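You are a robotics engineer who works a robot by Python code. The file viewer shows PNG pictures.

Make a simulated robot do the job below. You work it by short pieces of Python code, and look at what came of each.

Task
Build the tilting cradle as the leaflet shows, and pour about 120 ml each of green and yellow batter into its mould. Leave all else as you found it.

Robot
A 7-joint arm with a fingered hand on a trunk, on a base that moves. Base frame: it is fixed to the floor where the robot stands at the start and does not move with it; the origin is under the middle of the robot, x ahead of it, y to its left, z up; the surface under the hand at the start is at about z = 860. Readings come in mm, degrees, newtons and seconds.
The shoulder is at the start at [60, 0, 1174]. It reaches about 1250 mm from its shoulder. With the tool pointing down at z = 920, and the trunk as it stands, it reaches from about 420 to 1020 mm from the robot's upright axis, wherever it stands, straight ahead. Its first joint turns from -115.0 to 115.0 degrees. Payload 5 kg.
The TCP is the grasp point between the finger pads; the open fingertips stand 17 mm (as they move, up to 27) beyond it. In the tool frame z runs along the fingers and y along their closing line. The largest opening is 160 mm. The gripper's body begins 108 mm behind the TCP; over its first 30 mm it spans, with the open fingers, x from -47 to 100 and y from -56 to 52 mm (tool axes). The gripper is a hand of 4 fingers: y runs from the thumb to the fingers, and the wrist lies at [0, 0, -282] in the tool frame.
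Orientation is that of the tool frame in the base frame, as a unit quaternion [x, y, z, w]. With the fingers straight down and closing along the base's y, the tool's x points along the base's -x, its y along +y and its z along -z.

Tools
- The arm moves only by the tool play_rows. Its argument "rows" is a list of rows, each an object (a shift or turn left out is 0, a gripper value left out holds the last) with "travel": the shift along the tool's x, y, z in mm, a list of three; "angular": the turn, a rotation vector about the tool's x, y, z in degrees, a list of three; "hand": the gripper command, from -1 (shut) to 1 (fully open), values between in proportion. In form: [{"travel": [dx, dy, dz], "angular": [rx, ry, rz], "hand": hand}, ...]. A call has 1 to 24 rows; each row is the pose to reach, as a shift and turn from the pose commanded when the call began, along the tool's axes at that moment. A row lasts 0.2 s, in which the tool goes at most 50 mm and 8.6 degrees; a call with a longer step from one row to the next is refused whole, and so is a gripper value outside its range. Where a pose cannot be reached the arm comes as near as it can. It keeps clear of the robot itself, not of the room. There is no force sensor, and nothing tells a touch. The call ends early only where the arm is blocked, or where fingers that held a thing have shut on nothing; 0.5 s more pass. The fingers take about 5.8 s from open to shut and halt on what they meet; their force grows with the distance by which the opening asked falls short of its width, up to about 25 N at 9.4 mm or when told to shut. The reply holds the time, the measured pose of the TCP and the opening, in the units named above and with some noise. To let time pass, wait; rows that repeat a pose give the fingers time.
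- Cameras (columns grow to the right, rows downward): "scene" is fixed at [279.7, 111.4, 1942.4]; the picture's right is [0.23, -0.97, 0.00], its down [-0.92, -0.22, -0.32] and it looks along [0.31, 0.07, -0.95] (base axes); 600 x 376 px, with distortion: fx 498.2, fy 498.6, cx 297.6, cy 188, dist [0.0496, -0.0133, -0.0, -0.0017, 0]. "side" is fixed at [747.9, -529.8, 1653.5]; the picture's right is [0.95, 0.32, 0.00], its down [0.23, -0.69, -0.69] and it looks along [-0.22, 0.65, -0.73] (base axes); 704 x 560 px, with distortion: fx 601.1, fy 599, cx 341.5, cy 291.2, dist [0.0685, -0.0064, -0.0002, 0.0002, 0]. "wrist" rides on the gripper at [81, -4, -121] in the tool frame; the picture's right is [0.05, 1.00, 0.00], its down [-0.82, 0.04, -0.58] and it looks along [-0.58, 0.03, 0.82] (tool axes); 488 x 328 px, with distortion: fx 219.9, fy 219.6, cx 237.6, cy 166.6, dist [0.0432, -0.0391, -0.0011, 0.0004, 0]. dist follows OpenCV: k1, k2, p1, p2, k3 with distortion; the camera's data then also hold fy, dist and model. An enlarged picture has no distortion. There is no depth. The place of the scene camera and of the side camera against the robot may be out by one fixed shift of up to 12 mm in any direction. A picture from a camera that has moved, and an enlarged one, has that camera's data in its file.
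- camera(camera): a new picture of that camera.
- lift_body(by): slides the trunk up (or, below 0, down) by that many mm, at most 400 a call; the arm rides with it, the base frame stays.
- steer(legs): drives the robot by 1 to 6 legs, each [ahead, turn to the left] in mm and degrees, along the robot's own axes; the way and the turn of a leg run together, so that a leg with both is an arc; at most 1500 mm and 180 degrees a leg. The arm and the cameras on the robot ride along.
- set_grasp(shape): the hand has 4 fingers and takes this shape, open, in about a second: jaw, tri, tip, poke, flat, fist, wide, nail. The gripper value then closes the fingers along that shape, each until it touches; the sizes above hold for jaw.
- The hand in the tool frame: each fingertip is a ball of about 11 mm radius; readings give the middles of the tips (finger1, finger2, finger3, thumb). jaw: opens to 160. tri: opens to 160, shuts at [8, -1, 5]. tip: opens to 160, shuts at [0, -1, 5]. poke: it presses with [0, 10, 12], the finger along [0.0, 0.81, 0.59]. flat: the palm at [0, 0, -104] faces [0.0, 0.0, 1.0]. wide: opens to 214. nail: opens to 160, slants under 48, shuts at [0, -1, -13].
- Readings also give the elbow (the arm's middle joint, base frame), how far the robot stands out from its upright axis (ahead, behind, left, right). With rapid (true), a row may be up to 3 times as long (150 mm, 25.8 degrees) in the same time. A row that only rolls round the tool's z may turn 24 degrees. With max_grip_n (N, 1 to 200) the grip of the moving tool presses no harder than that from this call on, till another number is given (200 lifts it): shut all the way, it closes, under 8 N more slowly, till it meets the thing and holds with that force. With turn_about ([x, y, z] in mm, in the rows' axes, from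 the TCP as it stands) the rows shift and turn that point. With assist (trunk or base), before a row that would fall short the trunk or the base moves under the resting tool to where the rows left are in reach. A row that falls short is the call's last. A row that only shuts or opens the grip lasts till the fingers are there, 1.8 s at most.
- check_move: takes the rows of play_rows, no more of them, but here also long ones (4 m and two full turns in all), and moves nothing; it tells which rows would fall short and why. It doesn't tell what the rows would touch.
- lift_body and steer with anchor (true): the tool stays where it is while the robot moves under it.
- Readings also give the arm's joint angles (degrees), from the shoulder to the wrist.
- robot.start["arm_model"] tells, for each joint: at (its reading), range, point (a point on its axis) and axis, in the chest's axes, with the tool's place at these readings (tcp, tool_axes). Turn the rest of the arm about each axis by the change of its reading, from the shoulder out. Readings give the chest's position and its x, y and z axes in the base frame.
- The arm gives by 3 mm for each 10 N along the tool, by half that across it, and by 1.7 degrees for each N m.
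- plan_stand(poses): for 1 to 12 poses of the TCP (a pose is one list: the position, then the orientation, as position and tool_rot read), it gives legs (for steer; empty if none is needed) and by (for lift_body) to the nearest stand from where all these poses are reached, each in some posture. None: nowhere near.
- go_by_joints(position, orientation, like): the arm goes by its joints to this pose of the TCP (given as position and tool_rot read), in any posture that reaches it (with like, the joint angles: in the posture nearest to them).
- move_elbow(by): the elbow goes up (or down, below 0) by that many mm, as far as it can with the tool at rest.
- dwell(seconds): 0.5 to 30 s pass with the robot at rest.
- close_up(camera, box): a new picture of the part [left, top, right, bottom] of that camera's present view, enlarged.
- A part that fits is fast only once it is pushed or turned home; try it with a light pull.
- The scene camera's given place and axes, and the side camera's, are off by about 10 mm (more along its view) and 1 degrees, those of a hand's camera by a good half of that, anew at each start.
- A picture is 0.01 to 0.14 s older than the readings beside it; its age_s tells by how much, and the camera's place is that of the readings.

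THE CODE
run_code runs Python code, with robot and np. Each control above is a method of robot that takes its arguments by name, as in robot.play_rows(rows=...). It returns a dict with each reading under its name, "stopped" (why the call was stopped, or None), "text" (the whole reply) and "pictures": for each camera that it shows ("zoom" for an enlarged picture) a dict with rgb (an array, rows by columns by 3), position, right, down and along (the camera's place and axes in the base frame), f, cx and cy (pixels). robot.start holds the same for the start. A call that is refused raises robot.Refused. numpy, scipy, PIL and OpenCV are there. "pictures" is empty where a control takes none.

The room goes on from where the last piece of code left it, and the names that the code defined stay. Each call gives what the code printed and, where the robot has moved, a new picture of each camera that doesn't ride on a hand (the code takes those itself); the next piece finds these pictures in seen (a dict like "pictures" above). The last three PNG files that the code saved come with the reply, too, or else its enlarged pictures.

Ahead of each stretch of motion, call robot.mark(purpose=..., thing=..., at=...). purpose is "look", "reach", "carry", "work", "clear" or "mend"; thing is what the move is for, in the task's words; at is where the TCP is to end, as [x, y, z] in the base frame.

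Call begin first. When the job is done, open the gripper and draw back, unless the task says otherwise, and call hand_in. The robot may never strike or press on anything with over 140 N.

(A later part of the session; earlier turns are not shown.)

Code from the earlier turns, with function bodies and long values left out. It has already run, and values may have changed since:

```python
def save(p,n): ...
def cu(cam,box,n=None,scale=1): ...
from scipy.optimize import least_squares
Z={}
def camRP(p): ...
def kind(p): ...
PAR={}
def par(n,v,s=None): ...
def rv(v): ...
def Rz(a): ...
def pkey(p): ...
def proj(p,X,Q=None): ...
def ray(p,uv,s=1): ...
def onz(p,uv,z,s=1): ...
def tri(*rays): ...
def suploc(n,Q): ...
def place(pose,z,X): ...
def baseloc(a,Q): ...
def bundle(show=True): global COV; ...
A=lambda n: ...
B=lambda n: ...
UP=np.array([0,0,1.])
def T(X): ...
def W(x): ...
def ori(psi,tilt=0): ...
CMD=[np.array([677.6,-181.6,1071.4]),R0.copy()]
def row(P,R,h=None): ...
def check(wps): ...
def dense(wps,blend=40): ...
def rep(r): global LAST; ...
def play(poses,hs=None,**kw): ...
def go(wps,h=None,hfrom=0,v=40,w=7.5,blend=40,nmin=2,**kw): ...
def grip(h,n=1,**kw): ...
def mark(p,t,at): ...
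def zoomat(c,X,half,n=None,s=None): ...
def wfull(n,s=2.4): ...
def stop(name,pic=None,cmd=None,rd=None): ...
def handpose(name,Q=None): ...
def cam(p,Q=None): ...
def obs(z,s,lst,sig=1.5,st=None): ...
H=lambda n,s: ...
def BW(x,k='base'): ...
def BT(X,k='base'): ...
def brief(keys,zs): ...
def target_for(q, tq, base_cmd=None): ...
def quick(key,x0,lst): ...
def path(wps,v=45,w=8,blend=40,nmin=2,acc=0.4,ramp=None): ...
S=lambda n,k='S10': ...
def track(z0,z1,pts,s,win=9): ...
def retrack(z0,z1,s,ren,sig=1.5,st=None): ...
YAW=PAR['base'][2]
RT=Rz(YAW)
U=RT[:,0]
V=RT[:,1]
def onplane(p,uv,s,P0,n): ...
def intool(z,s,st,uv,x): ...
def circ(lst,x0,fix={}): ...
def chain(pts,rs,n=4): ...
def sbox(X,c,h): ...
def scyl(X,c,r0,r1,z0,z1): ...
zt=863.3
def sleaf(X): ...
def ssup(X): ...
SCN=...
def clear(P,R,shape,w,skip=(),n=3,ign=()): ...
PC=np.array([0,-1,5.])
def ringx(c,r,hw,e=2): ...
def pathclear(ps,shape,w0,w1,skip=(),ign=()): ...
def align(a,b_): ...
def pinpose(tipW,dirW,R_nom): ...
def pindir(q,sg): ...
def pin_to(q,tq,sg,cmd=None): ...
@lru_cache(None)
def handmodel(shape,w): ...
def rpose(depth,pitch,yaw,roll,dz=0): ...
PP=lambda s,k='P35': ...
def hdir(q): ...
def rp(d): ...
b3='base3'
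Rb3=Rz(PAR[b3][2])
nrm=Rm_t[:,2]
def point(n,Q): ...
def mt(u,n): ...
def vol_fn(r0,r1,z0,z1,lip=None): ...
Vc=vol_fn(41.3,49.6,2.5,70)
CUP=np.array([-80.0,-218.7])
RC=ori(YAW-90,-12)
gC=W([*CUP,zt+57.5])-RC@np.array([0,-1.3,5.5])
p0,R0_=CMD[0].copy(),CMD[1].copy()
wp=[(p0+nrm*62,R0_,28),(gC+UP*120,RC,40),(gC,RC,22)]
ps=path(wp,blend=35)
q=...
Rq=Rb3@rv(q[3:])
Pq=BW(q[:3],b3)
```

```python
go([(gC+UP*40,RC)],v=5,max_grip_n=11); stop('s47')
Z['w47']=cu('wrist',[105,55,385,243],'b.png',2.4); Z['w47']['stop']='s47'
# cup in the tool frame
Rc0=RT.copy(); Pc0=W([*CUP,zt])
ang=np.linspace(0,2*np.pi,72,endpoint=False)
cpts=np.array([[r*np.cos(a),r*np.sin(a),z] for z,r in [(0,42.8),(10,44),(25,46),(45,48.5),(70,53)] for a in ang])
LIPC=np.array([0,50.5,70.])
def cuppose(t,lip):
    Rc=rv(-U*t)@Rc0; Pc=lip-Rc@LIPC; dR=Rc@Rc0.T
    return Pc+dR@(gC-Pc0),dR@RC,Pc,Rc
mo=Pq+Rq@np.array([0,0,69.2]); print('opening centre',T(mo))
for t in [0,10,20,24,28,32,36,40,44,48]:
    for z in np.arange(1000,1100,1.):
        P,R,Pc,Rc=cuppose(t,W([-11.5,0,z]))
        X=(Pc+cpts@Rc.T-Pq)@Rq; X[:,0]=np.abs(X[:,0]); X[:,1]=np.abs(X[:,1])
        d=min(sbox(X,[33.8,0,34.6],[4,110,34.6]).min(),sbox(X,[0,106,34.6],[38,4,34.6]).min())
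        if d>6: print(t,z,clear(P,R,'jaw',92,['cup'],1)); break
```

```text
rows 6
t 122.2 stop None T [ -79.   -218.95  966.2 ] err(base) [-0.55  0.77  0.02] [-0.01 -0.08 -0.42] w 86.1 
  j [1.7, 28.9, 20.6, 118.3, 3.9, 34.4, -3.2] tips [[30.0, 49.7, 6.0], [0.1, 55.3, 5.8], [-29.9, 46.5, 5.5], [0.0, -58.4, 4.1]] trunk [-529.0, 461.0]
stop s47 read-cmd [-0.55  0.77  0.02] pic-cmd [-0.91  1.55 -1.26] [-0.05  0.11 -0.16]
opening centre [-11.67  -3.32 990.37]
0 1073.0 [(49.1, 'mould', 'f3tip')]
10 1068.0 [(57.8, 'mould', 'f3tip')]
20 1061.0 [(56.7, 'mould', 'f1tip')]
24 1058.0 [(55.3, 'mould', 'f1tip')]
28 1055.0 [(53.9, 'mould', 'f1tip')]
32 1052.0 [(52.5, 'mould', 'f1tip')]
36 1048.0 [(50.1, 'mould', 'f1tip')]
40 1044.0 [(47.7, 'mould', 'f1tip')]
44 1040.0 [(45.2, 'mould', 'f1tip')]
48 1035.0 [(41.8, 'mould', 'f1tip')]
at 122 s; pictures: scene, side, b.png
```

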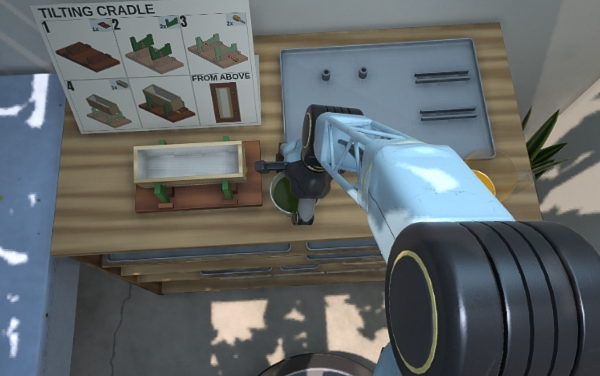

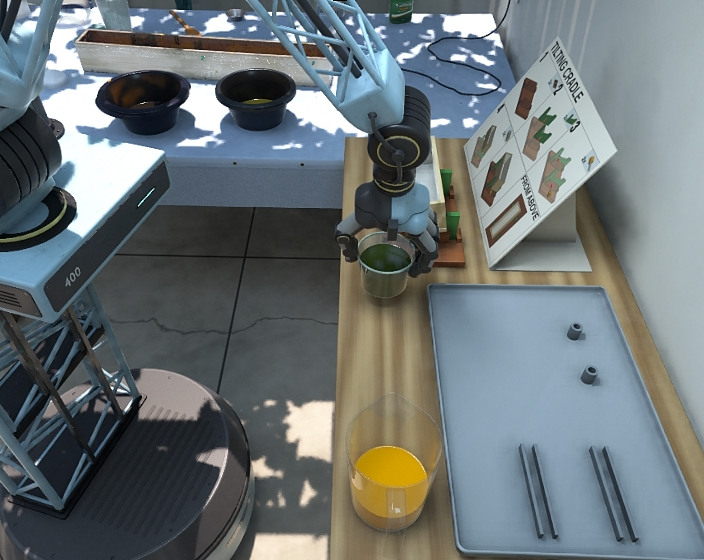

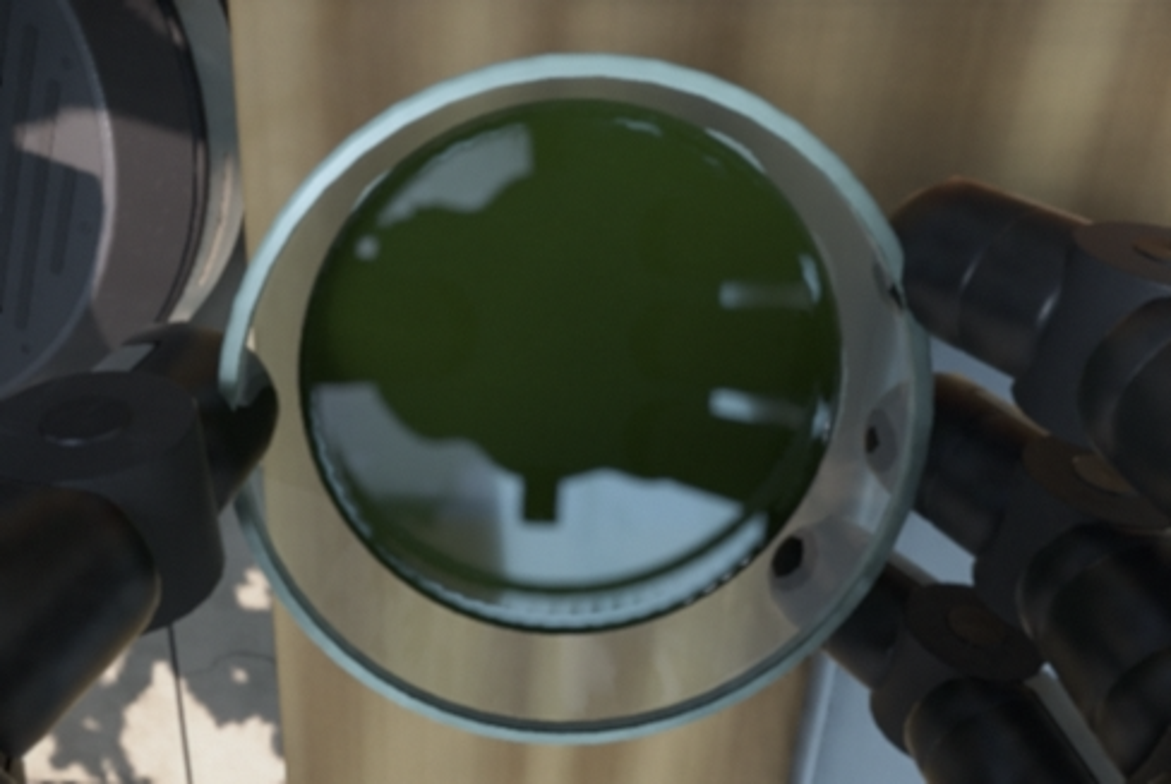

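```python
def cp(t): return cuppose(t,W([-10.5,0,np.interp(t,[0,10,20,28,36,44,52],[1076,1070,1063,1057,1050,1042,1033])]))[:2]
P0_,R0_=cp(0)
wp=[(gC+UP*158+U*15,RC,22),(P0_+UP*8-V*20,RC,22),(*cp(10),15),(*cp(21),15)]
ps=path(wp,w=4,blend=40,acc=.25)
cT=(Pc0+cpts@Rc0.T-gC)@RC
print([int(SCN['mould'](T(P+cT@R.T)).min()) for P,R in ps],len(ps))
r=check([w[:2] for w in wp]+[cp(48)])
mark('carry','green batter',cp(21)[0])
r=play(ps); stop('s48')
Z['w48']=wfull('a.png',2); Z['w48']['stop']='s48'; Z['sd_48']=zoomat('side',W([-10,-20,1000]),75,'b.png')
```

```text
[57, 56, 57, 60, 62, 64, 61, 50, 37, 28, 23, 20, 18, 16, 12, 10, 8, 7, 7, 7, 7] 21
every row is in reach
fingertips at the last pose, as now bent (base frame): [[644.0, 432.0, 1049.0], [656.0, 410.0, 1066.0], [655.0, 384.0, 1084.0], [546.0, 378.0, 1068.0]]
t 127.0 stop None T [  -9.88  -49.8  1073.1 ] err(base) [-0.93  0.73 -1.01] [ 0.33 -0.11 -0.12] w 86.2 
  j [-29.5, 30.1, 12.6, 96.3, -16.8, 58.9, 33.3] tips [[30.0, 49.7, 6.0], [0.1, 55.3, 5.8], [-29.9, 46.5, 5.5], [0.0, -58.4, 4.1]] trunk [-529.0, 461.0]
stop s48 read-cmd [-0.93  0.73 -1.01] pic-cmd [-1.76  0.88 -0.6 ] [ 0.25  0.25 -0.05]
at 127 s; pictures: scene, side, a.png, b.png
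```

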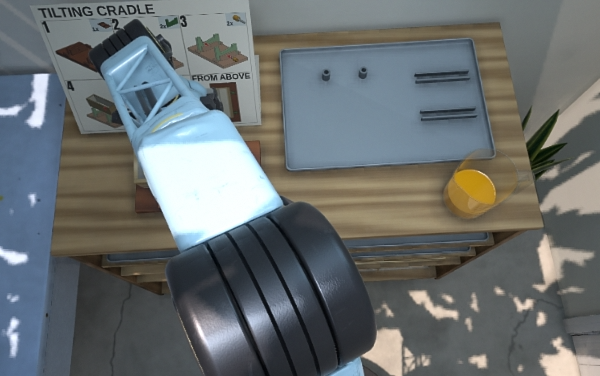

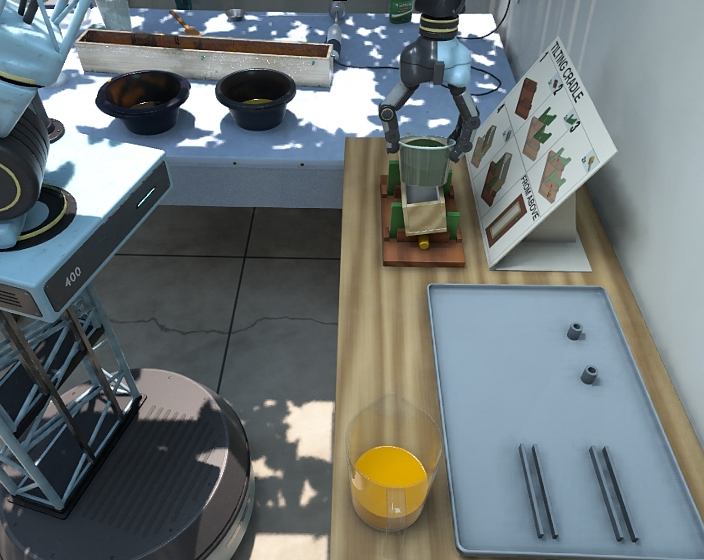

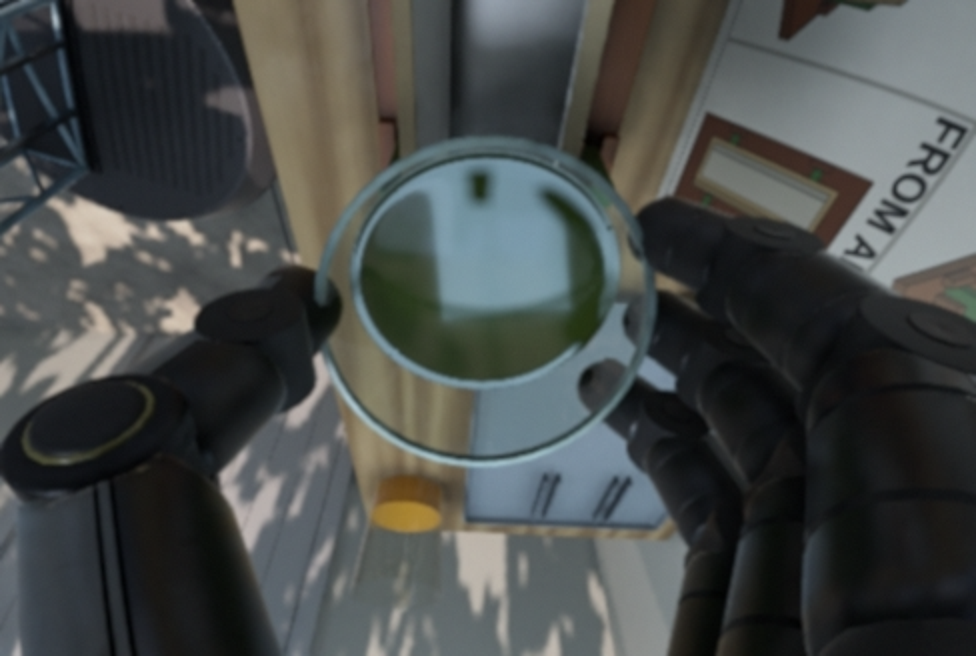

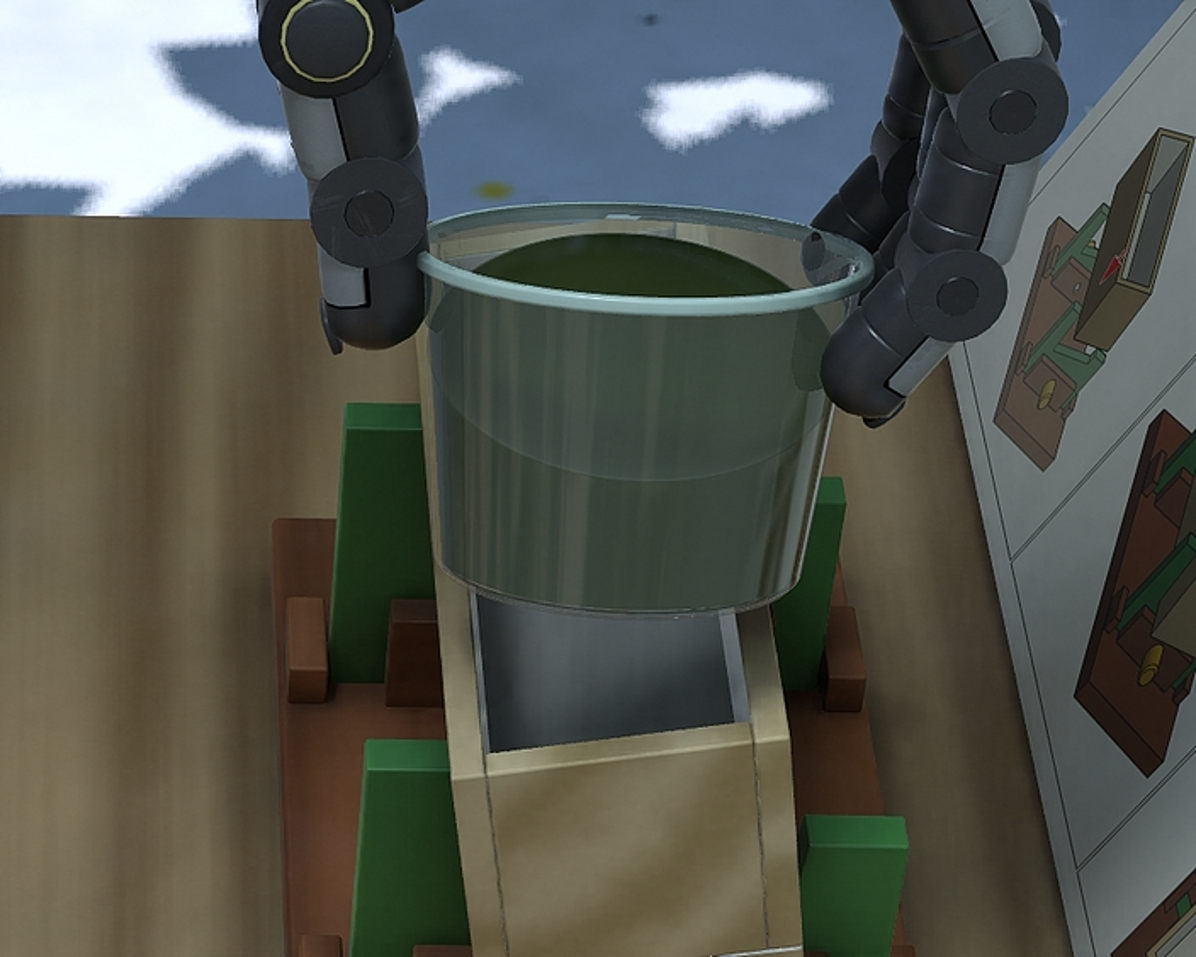

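```python
mark('work','green batter',cp(42)[0])
def tiltto(fn,t0,t1,step):
    n=max(2,int(np.ceil(abs(t1-t0)/step))); return play([fn(t) for t in np.linspace(t0,t1,n+1)[1:]])
r=tiltto(cp,21,34,1.5)
Z['w49']=cu('wrist',[90,0,400,210],'a.png',2.4); Z['sd_49']=zoomat('side',W([-10,-20,1000]),75,'b.png',1)
```

```text
t 129.4 stop None T [ -10.29  -46.65 1075.2 ] err(base) [-1.08 -0.17  0.47] [0.14 0.09 0.21] w 86.4 
  j [-37.7, 33.5, 8.5, 92.1, -25.8, 67.8, 40.9] tips [[30.0, 49.7, 6.0], [0.1, 55.3, 5.8], [-29.9, 46.5, 5.5], [-0.5, -57.9, 4.3]] trunk [-529.0, 461.0]
at 130 s; pictures: scene, side, a.png, b.png
```

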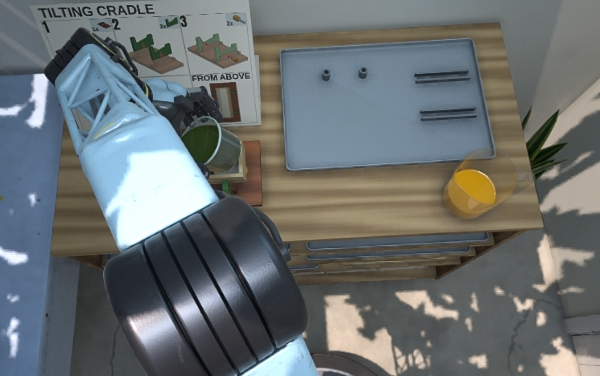

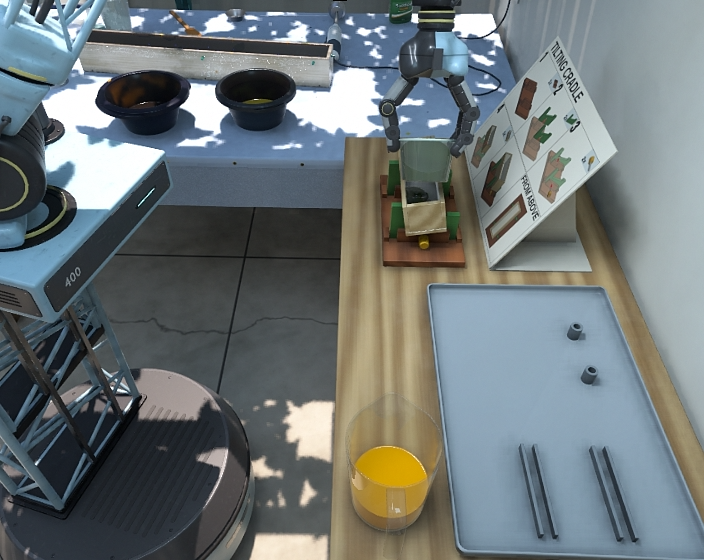

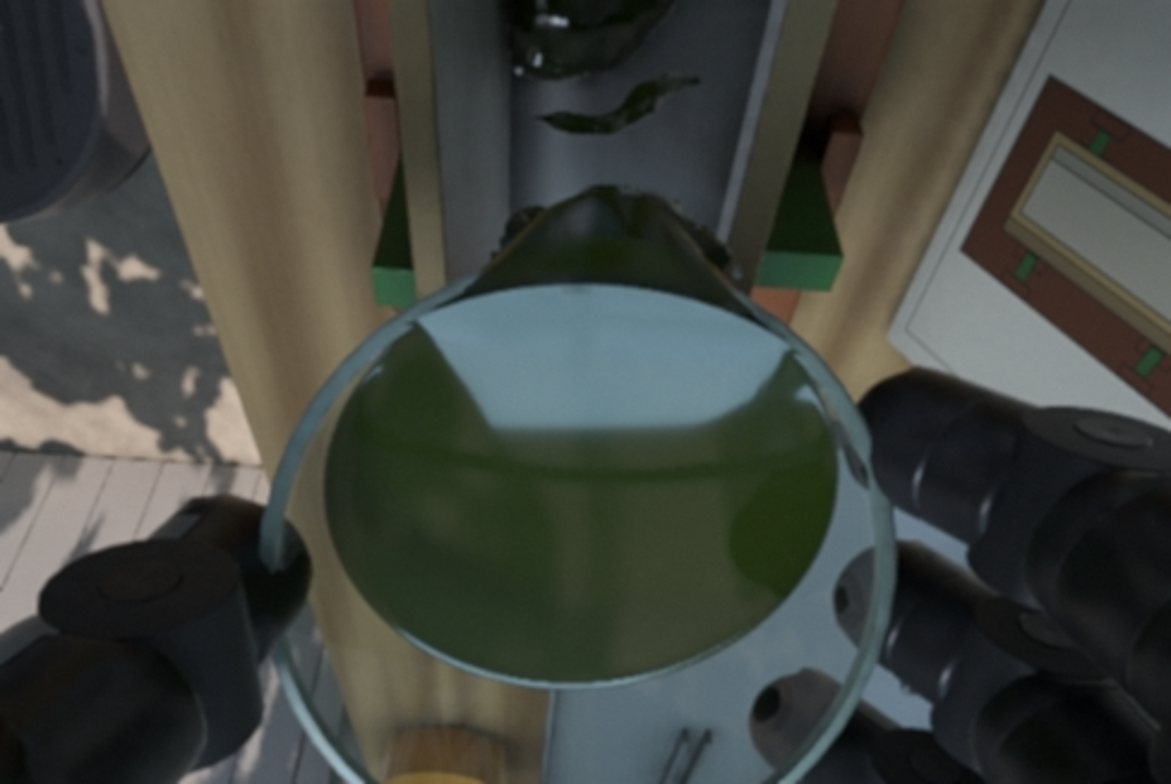

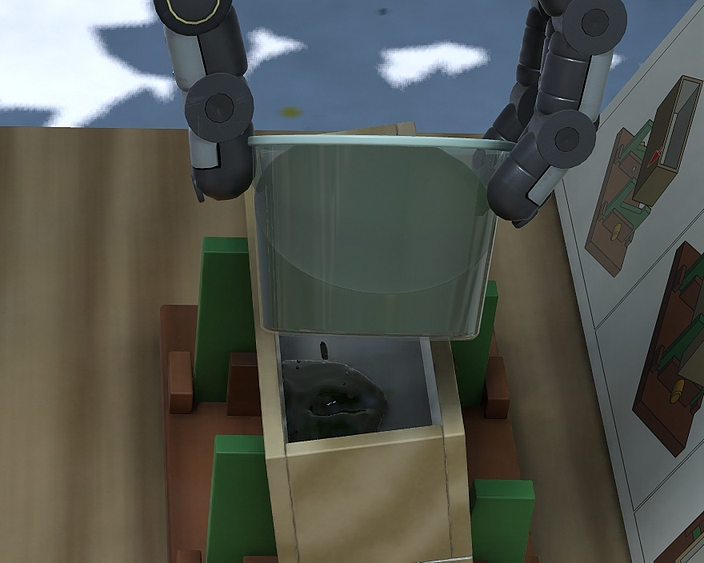

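```python
Z['w50']=cu('wrist',[90,0,400,210],'a.png',2.4); Z['sd_50']=zoomat('side',W([-10,-20,1000]),75,'b.png'); stop('s50')
def cuplevel(z,uv,s,st,gst='s45'):
    p=Z[z]
    if kind(p)=='wrist': p['stop']=st
    P,R=handpose(st); P0,R0h=handpose(gst); dR=R@R0h.T; Rc=dR@Rc0; Pc=P+dR@(Pc0-P0)
    o,d=ray(p,uv,s); o=Rc.T@(o-Pc); d=Rc.T@d; k=(49.6-41.3)/67.5; r0=41.3-2.5*k
    a=d[0]**2+d[1]**2-(k*d[2])**2; bb=2*(o[0]*d[0]+o[1]*d[1]-(r0+k*o[2])*k*d[2]); c=o[0]**2+o[1]**2-(r0+k*o[2])**2
    X=min([o+d*t for t in np.roots([a,bb,c])],key=lambda x:x[1])
    t=np.degrees(np.arccos(Rc[2,2])); head=(Rc@(X-[0,49.6,70]))[2]
    return 'tilt %.1f pt %s head %.1f vol %.1f'%(t,X,head,Vc(t,head))
print(cuplevel('w45',(570,633),2.4,'s45')); print(cuplevel('w48',(483,388),2,'s48'),cuplevel('sd_48',(635,481),1.7,'s48')); print(cuplevel('w49',(575,689),2.4,'s50'),cuplevel('sd_49',(378,293),1,'s50'))
```

```text
stop s50 read-cmd [-1.08 -0.17  0.47] pic-cmd [-0.62 -0.11  0.06] [0.12 0.26 0.08]
tilt 0.0 pt [  2.7  -46.42  44.8 ] head -25.2 vol 256.2
tilt 20.8 pt [  3.19 -44.42  28.76] head -5.2 vol 264.9 tilt 20.8 pt [ -3.67 -44.37  28.7 ] head -5.2 vol 264.4
tilt 33.9 pt [  4.24 -42.56  14.48] head 5.3 vol 252.2 tilt 33.9 pt [ -2.65 -42.53  13.18] head 4.2 vol 243.8
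at 134 s; pictures: a.png, b.png
```

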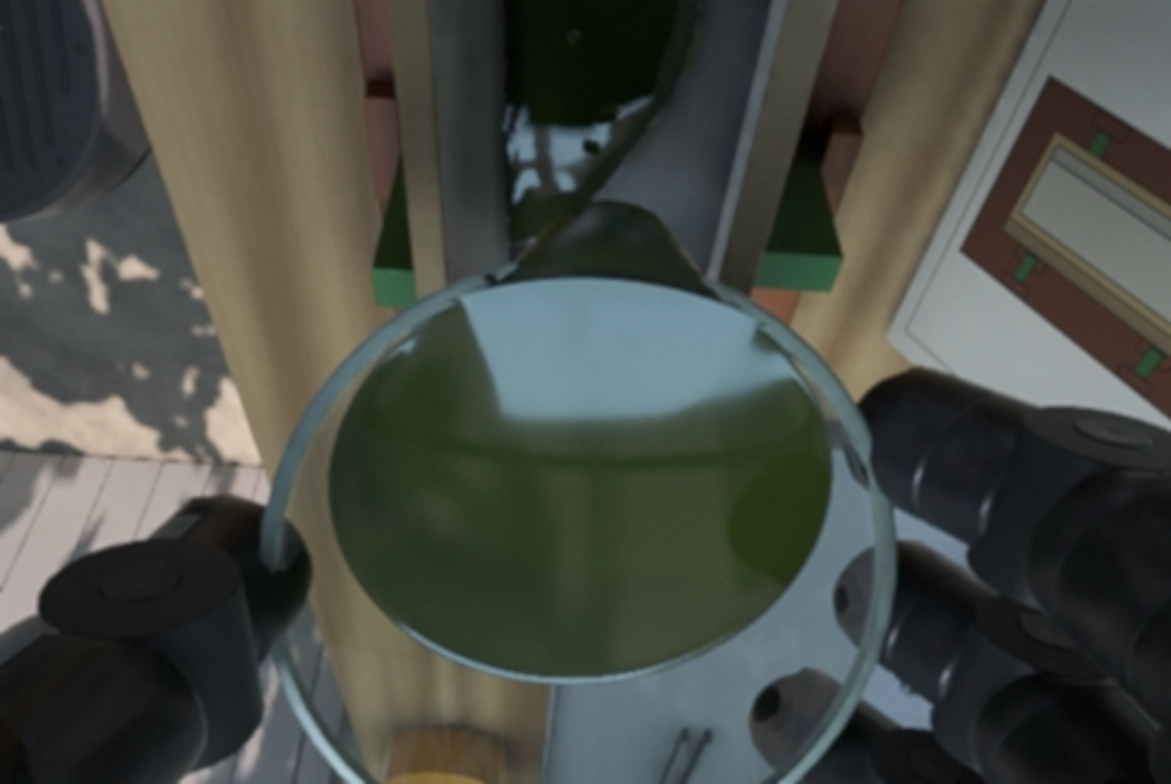

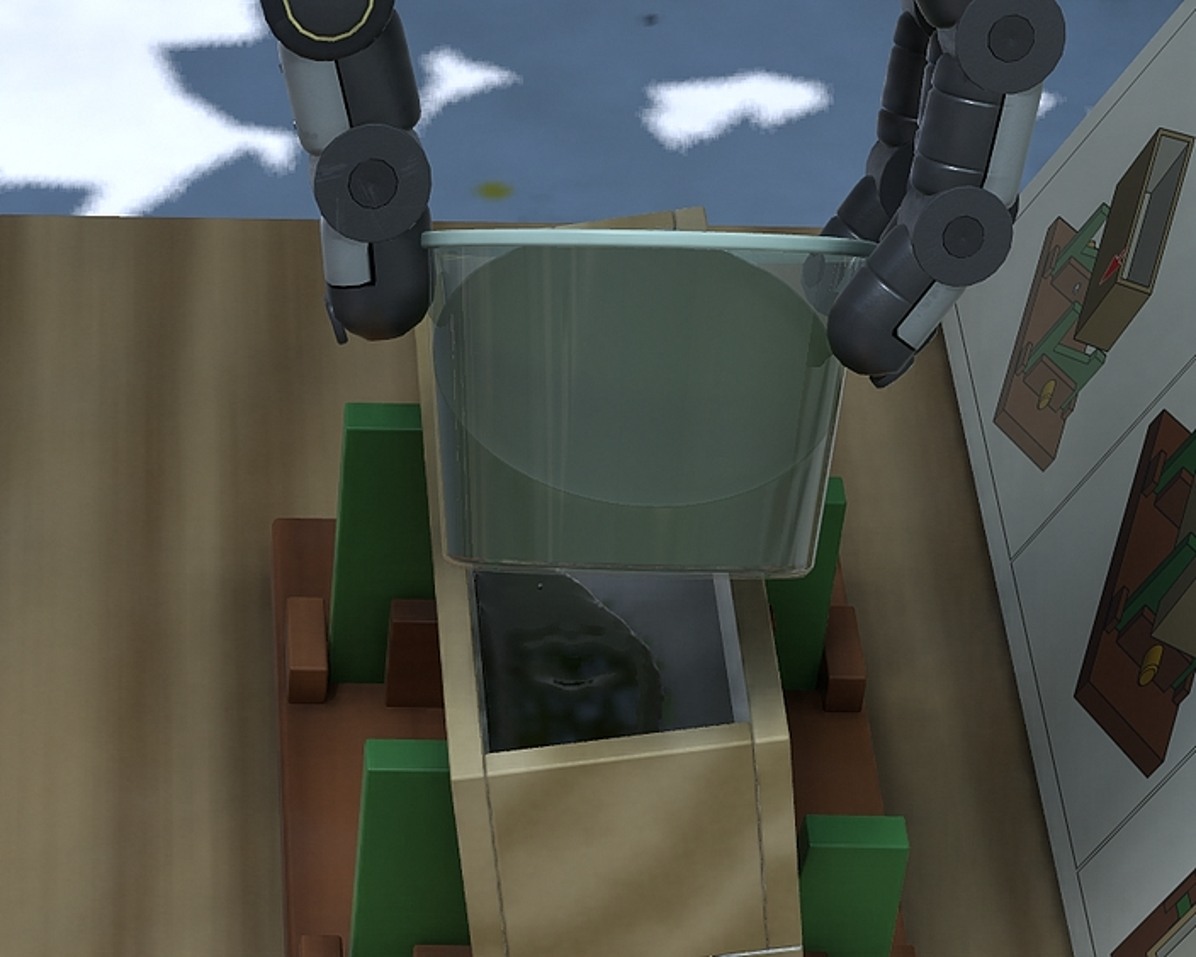

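```python
r=tiltto(cp,34,43.5,0.4)
Z['w51']=cu('wrist',[90,0,400,210],'a.png',1.2)
r=robot.dwell(seconds=1.5)
Z['w52']=cu('wrist',[90,0,400,210],'b.png',2.4); Z['sd_52']=zoomat('side',W([-10,-20,1000]),75,'c.png'); stop('s52',Z['w52']); print(r['t'])
```

```text
t 142.2 stop None T [  -8.7   -43.47 1073.6 ] err(base) [ 0.8  -0.92  0.72] [0.12 0.19 0.  ] w 86.4 
  j [-42.8, 36.9, 5.9, 88.8, -31.0, 74.7, 45.1] tips [[30.0, 49.7, 6.0], [0.1, 55.3, 5.8], [-29.9, 46.5, 5.5], [-0.5, -57.9, 4.3]] trunk [-529.0, 461.0]
stop s52 read-cmd [ 0.8  -0.92  0.72] pic-cmd [ 0.04 -0.    1.  ] [ 0.15  0.39 -0.14]
144.0
at 145 s; pictures: scene, side, a.png, b.png, c.png
```

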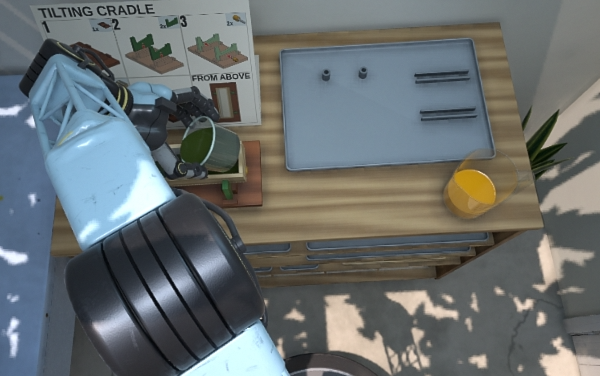

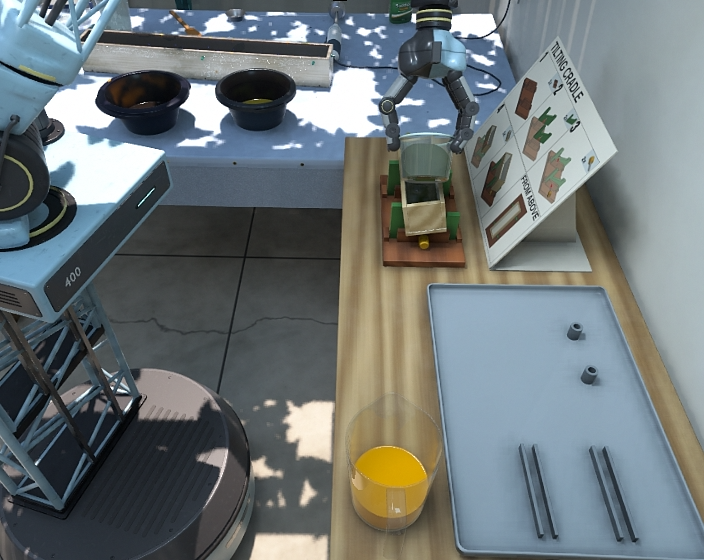

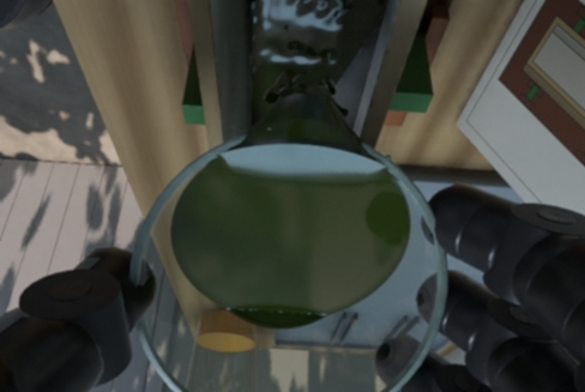

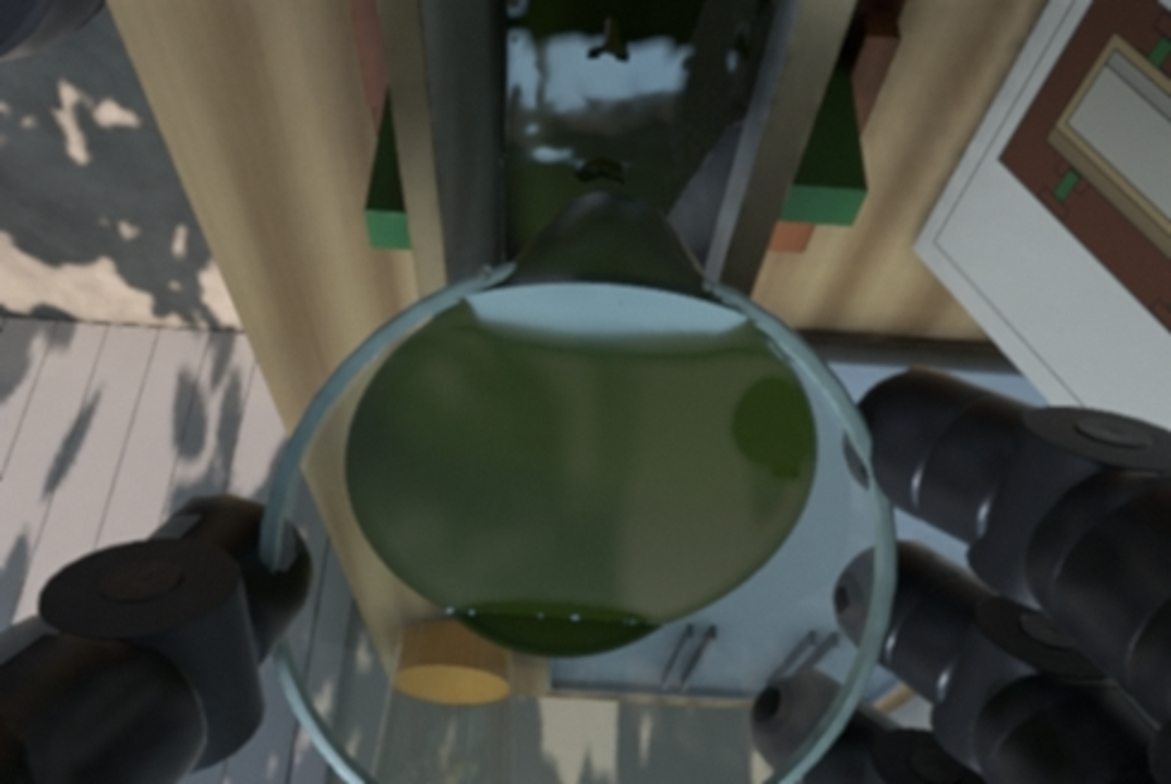

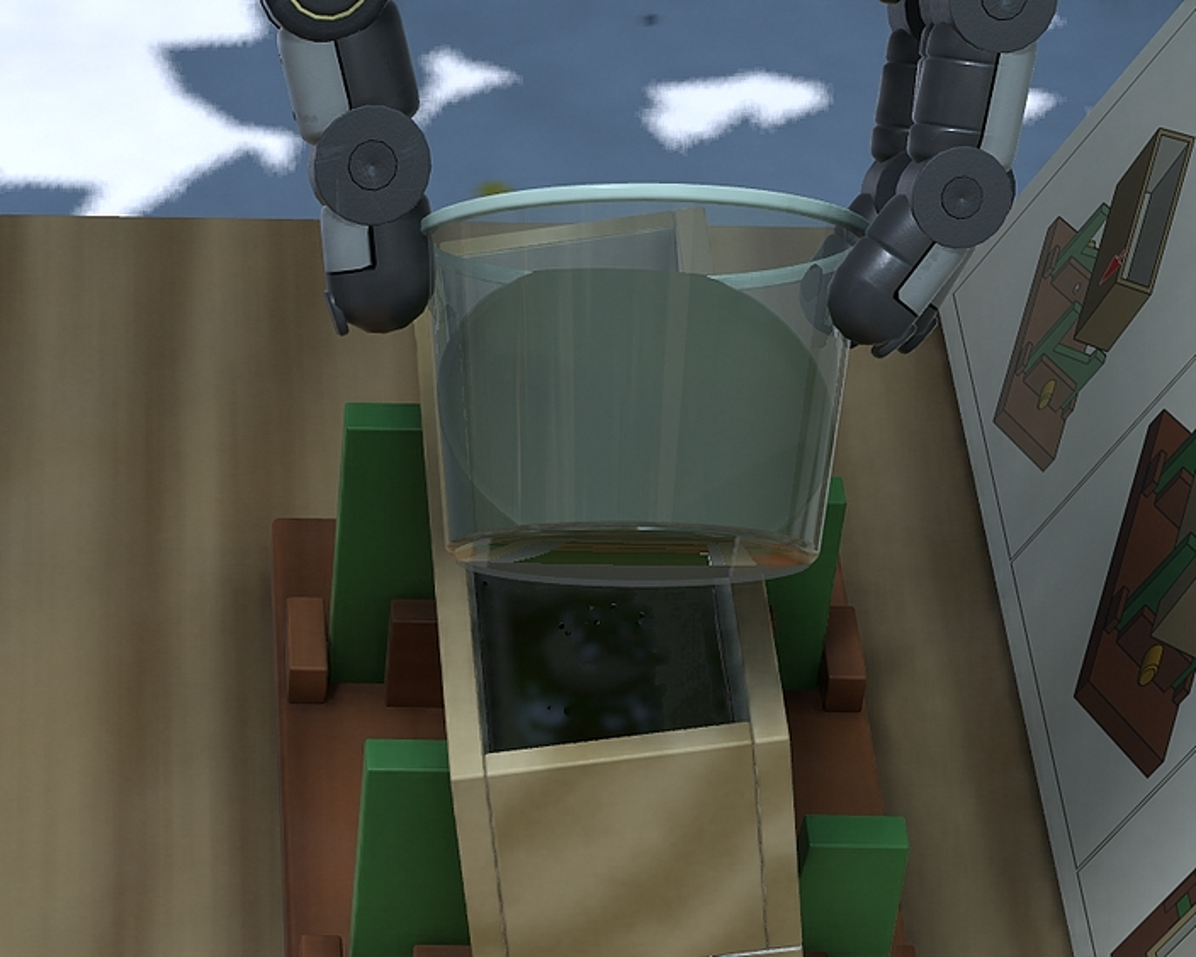

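```python
ts=list(np.linspace(43.5,45.6,6)[1:])+[45.6]*9+[44.5,42,39,36,33,30,27,24,22,21]
r=play([cp(t) for t in ts]); r=robot.dwell(seconds=2)
Z['w53']=cu('wrist',[90,0,400,210],'b.png',2.4); Z['sd_53']=zoomat('side',W([-10,-20,1000]),75,'c.png'); stop('s53',Z['w53'])
```

```text
t 152.9 stop None T [  -8.69  -51.41 1075.  ] err(base) [ 0.67 -0.47  0.89] [-0.09 -0.07  0.12] w 86.4 
  j [-30.0, 30.1, 12.1, 96.1, -16.8, 59.2, 33.1] tips [[30.0, 49.7, 6.0], [0.1, 55.3, 5.8], [-29.9, 46.5, 5.5], [-0.5, -57.9, 4.3]] trunk [-529.0, 461.0]
stop s53 read-cmd [ 0.67 -0.47  0.89] pic-cmd [-0.34  0.45 -0.76] [-0.1   0.11 -0.01]
at 155 s; pictures: scene, side, b.png, c.png
```

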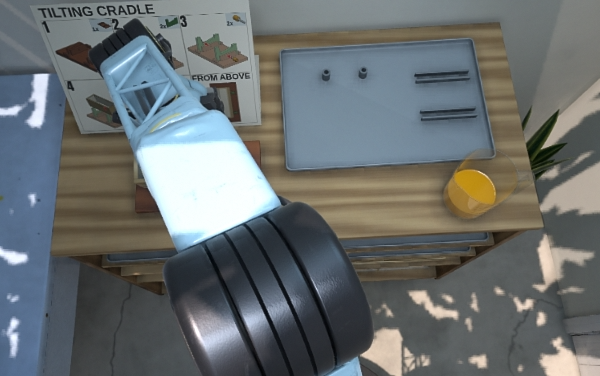

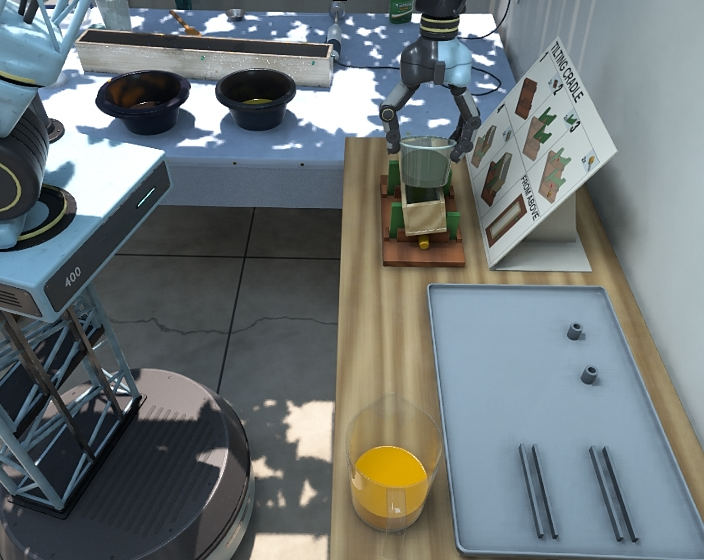

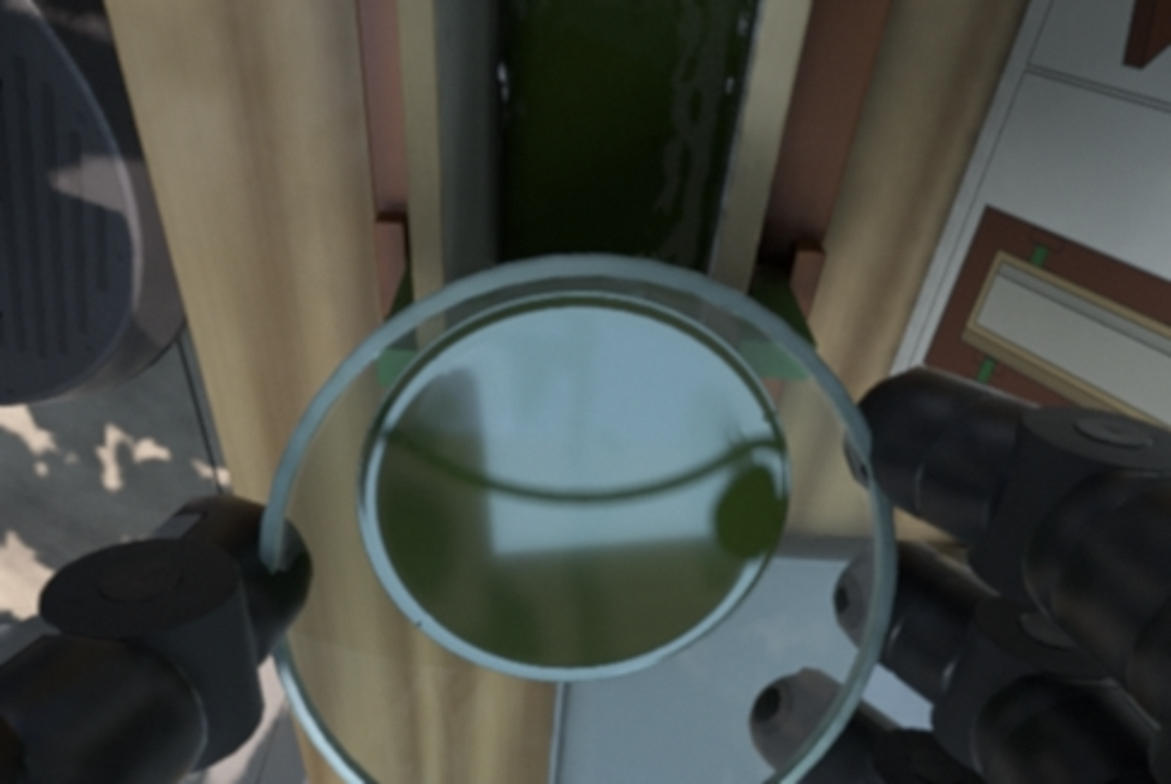

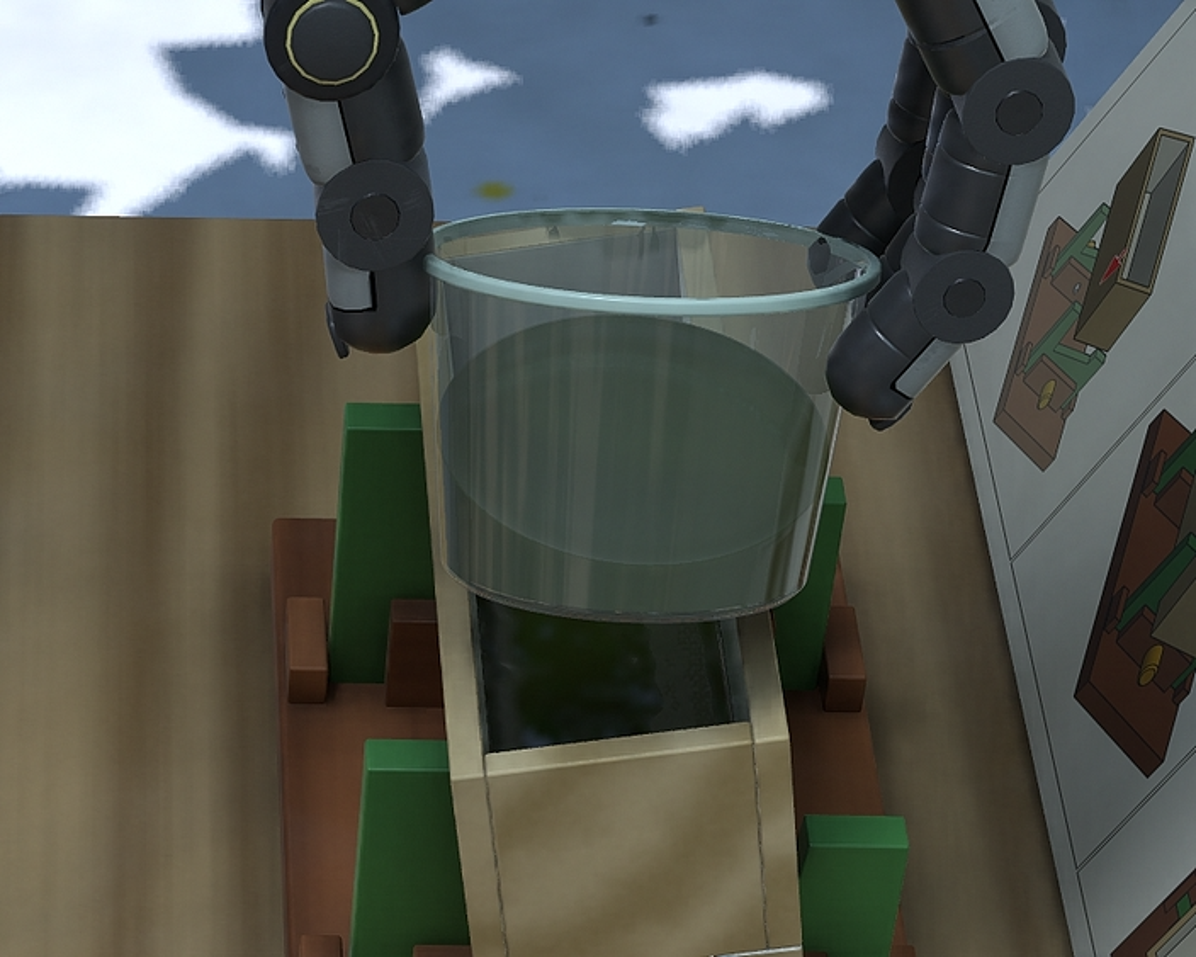

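```python
print(cuplevel('w53',(570,683),2.4,'s53'),cuplevel('sd_53',(640,565),1.7,'s53'))
def cupfit(z,s,st,pts):
    P,R=handpose(st); P0,R0h=handpose('s45'); dR=R@R0h.T; Rc=dR@Rc0; Pc=P+dR@(Pc0-P0); k=(49.6-41.3)/67.5; r0=41.3-2.5*k; t=np.degrees(np.arccos(Rc[2,2])); zl=(Pc+Rc@[0,49.6,70])[2]
    out=[]
    for uv in pts:
        def f(h): X=Rc.T@(onz(Z[z],uv,zl+h[0],s)-Pc); return [np.hypot(X[0],X[1])-r0-k*X[2]]
        h=least_squares(f,[-12.]).x[0]; out.append(round(Vc(t,h),1))
    return out
print('before',cupfit('sd_48',1.7,'s48',[(620,233),(635,481)]),'after',cupfit('sd_53',1.7,'s53',[(622,314),(640,565)]))
```

```text
tilt 21.1 pt [  3.06 -42.34  11.89] head -21.2 vol 150.9 tilt 21.1 pt [ -2.01 -42.12   9.58] head -23.4 vol 136.2
before [np.float64(259.4), np.float64(264.4)] after [np.float64(147.0), np.float64(136.2)]
at 155 s; pictures: none, as the robot has not moved
```

```python
mark('carry','green batter',gC)
P0_,_=cp(0)
wp=[(*cp(10),15),(P0_+UP*8-V*20,RC,18),(gC+UP*158+U*15,RC,28),(gC+UP*14,RC,28),(gC-UP*.3,RC,7)]
ps=path(wp,w=5,blend=40,acc=.3)
print([int(SCN['mould'](T(P+cT@R.T)).min()) for P,R in ps],len(ps))
r=play(ps)
Z['sd_54']=zoomat('side',gC+UP*10,65,'a.png',1); Z['sc_54']=zoomat('scene',W([0,0,950]),75,'c.png')
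Z['sd_jug2']=cu('side',[310,385,490,560]); Z['sc_jug2']=cu('scene',[425,130,555,235],'b.png',1)
```

```text
[7, 7, 8, 9, 12, 16, 19, 22, 28, 41, 57, 63, 62, 59, 55, 57, 58, 59, 59] 19
t 159.0 stop None T [ -78.34 -218.84  926.8 ] err(base) [0.05 1.07 0.92] [ 0.13  0.08 -0.25] w 86.4 
  j [0.9, 32.7, 19.8, 118.7, 3.0, 30.4, -3.3] tips [[30.0, 49.7, 6.0], [0.1, 55.3, 5.8], [-29.9, 46.5, 5.5], [-0.5, -57.9, 4.3]] trunk [-529.0, 461.0]
at 159 s; pictures: scene, side, a.png, c.png, b.png
```

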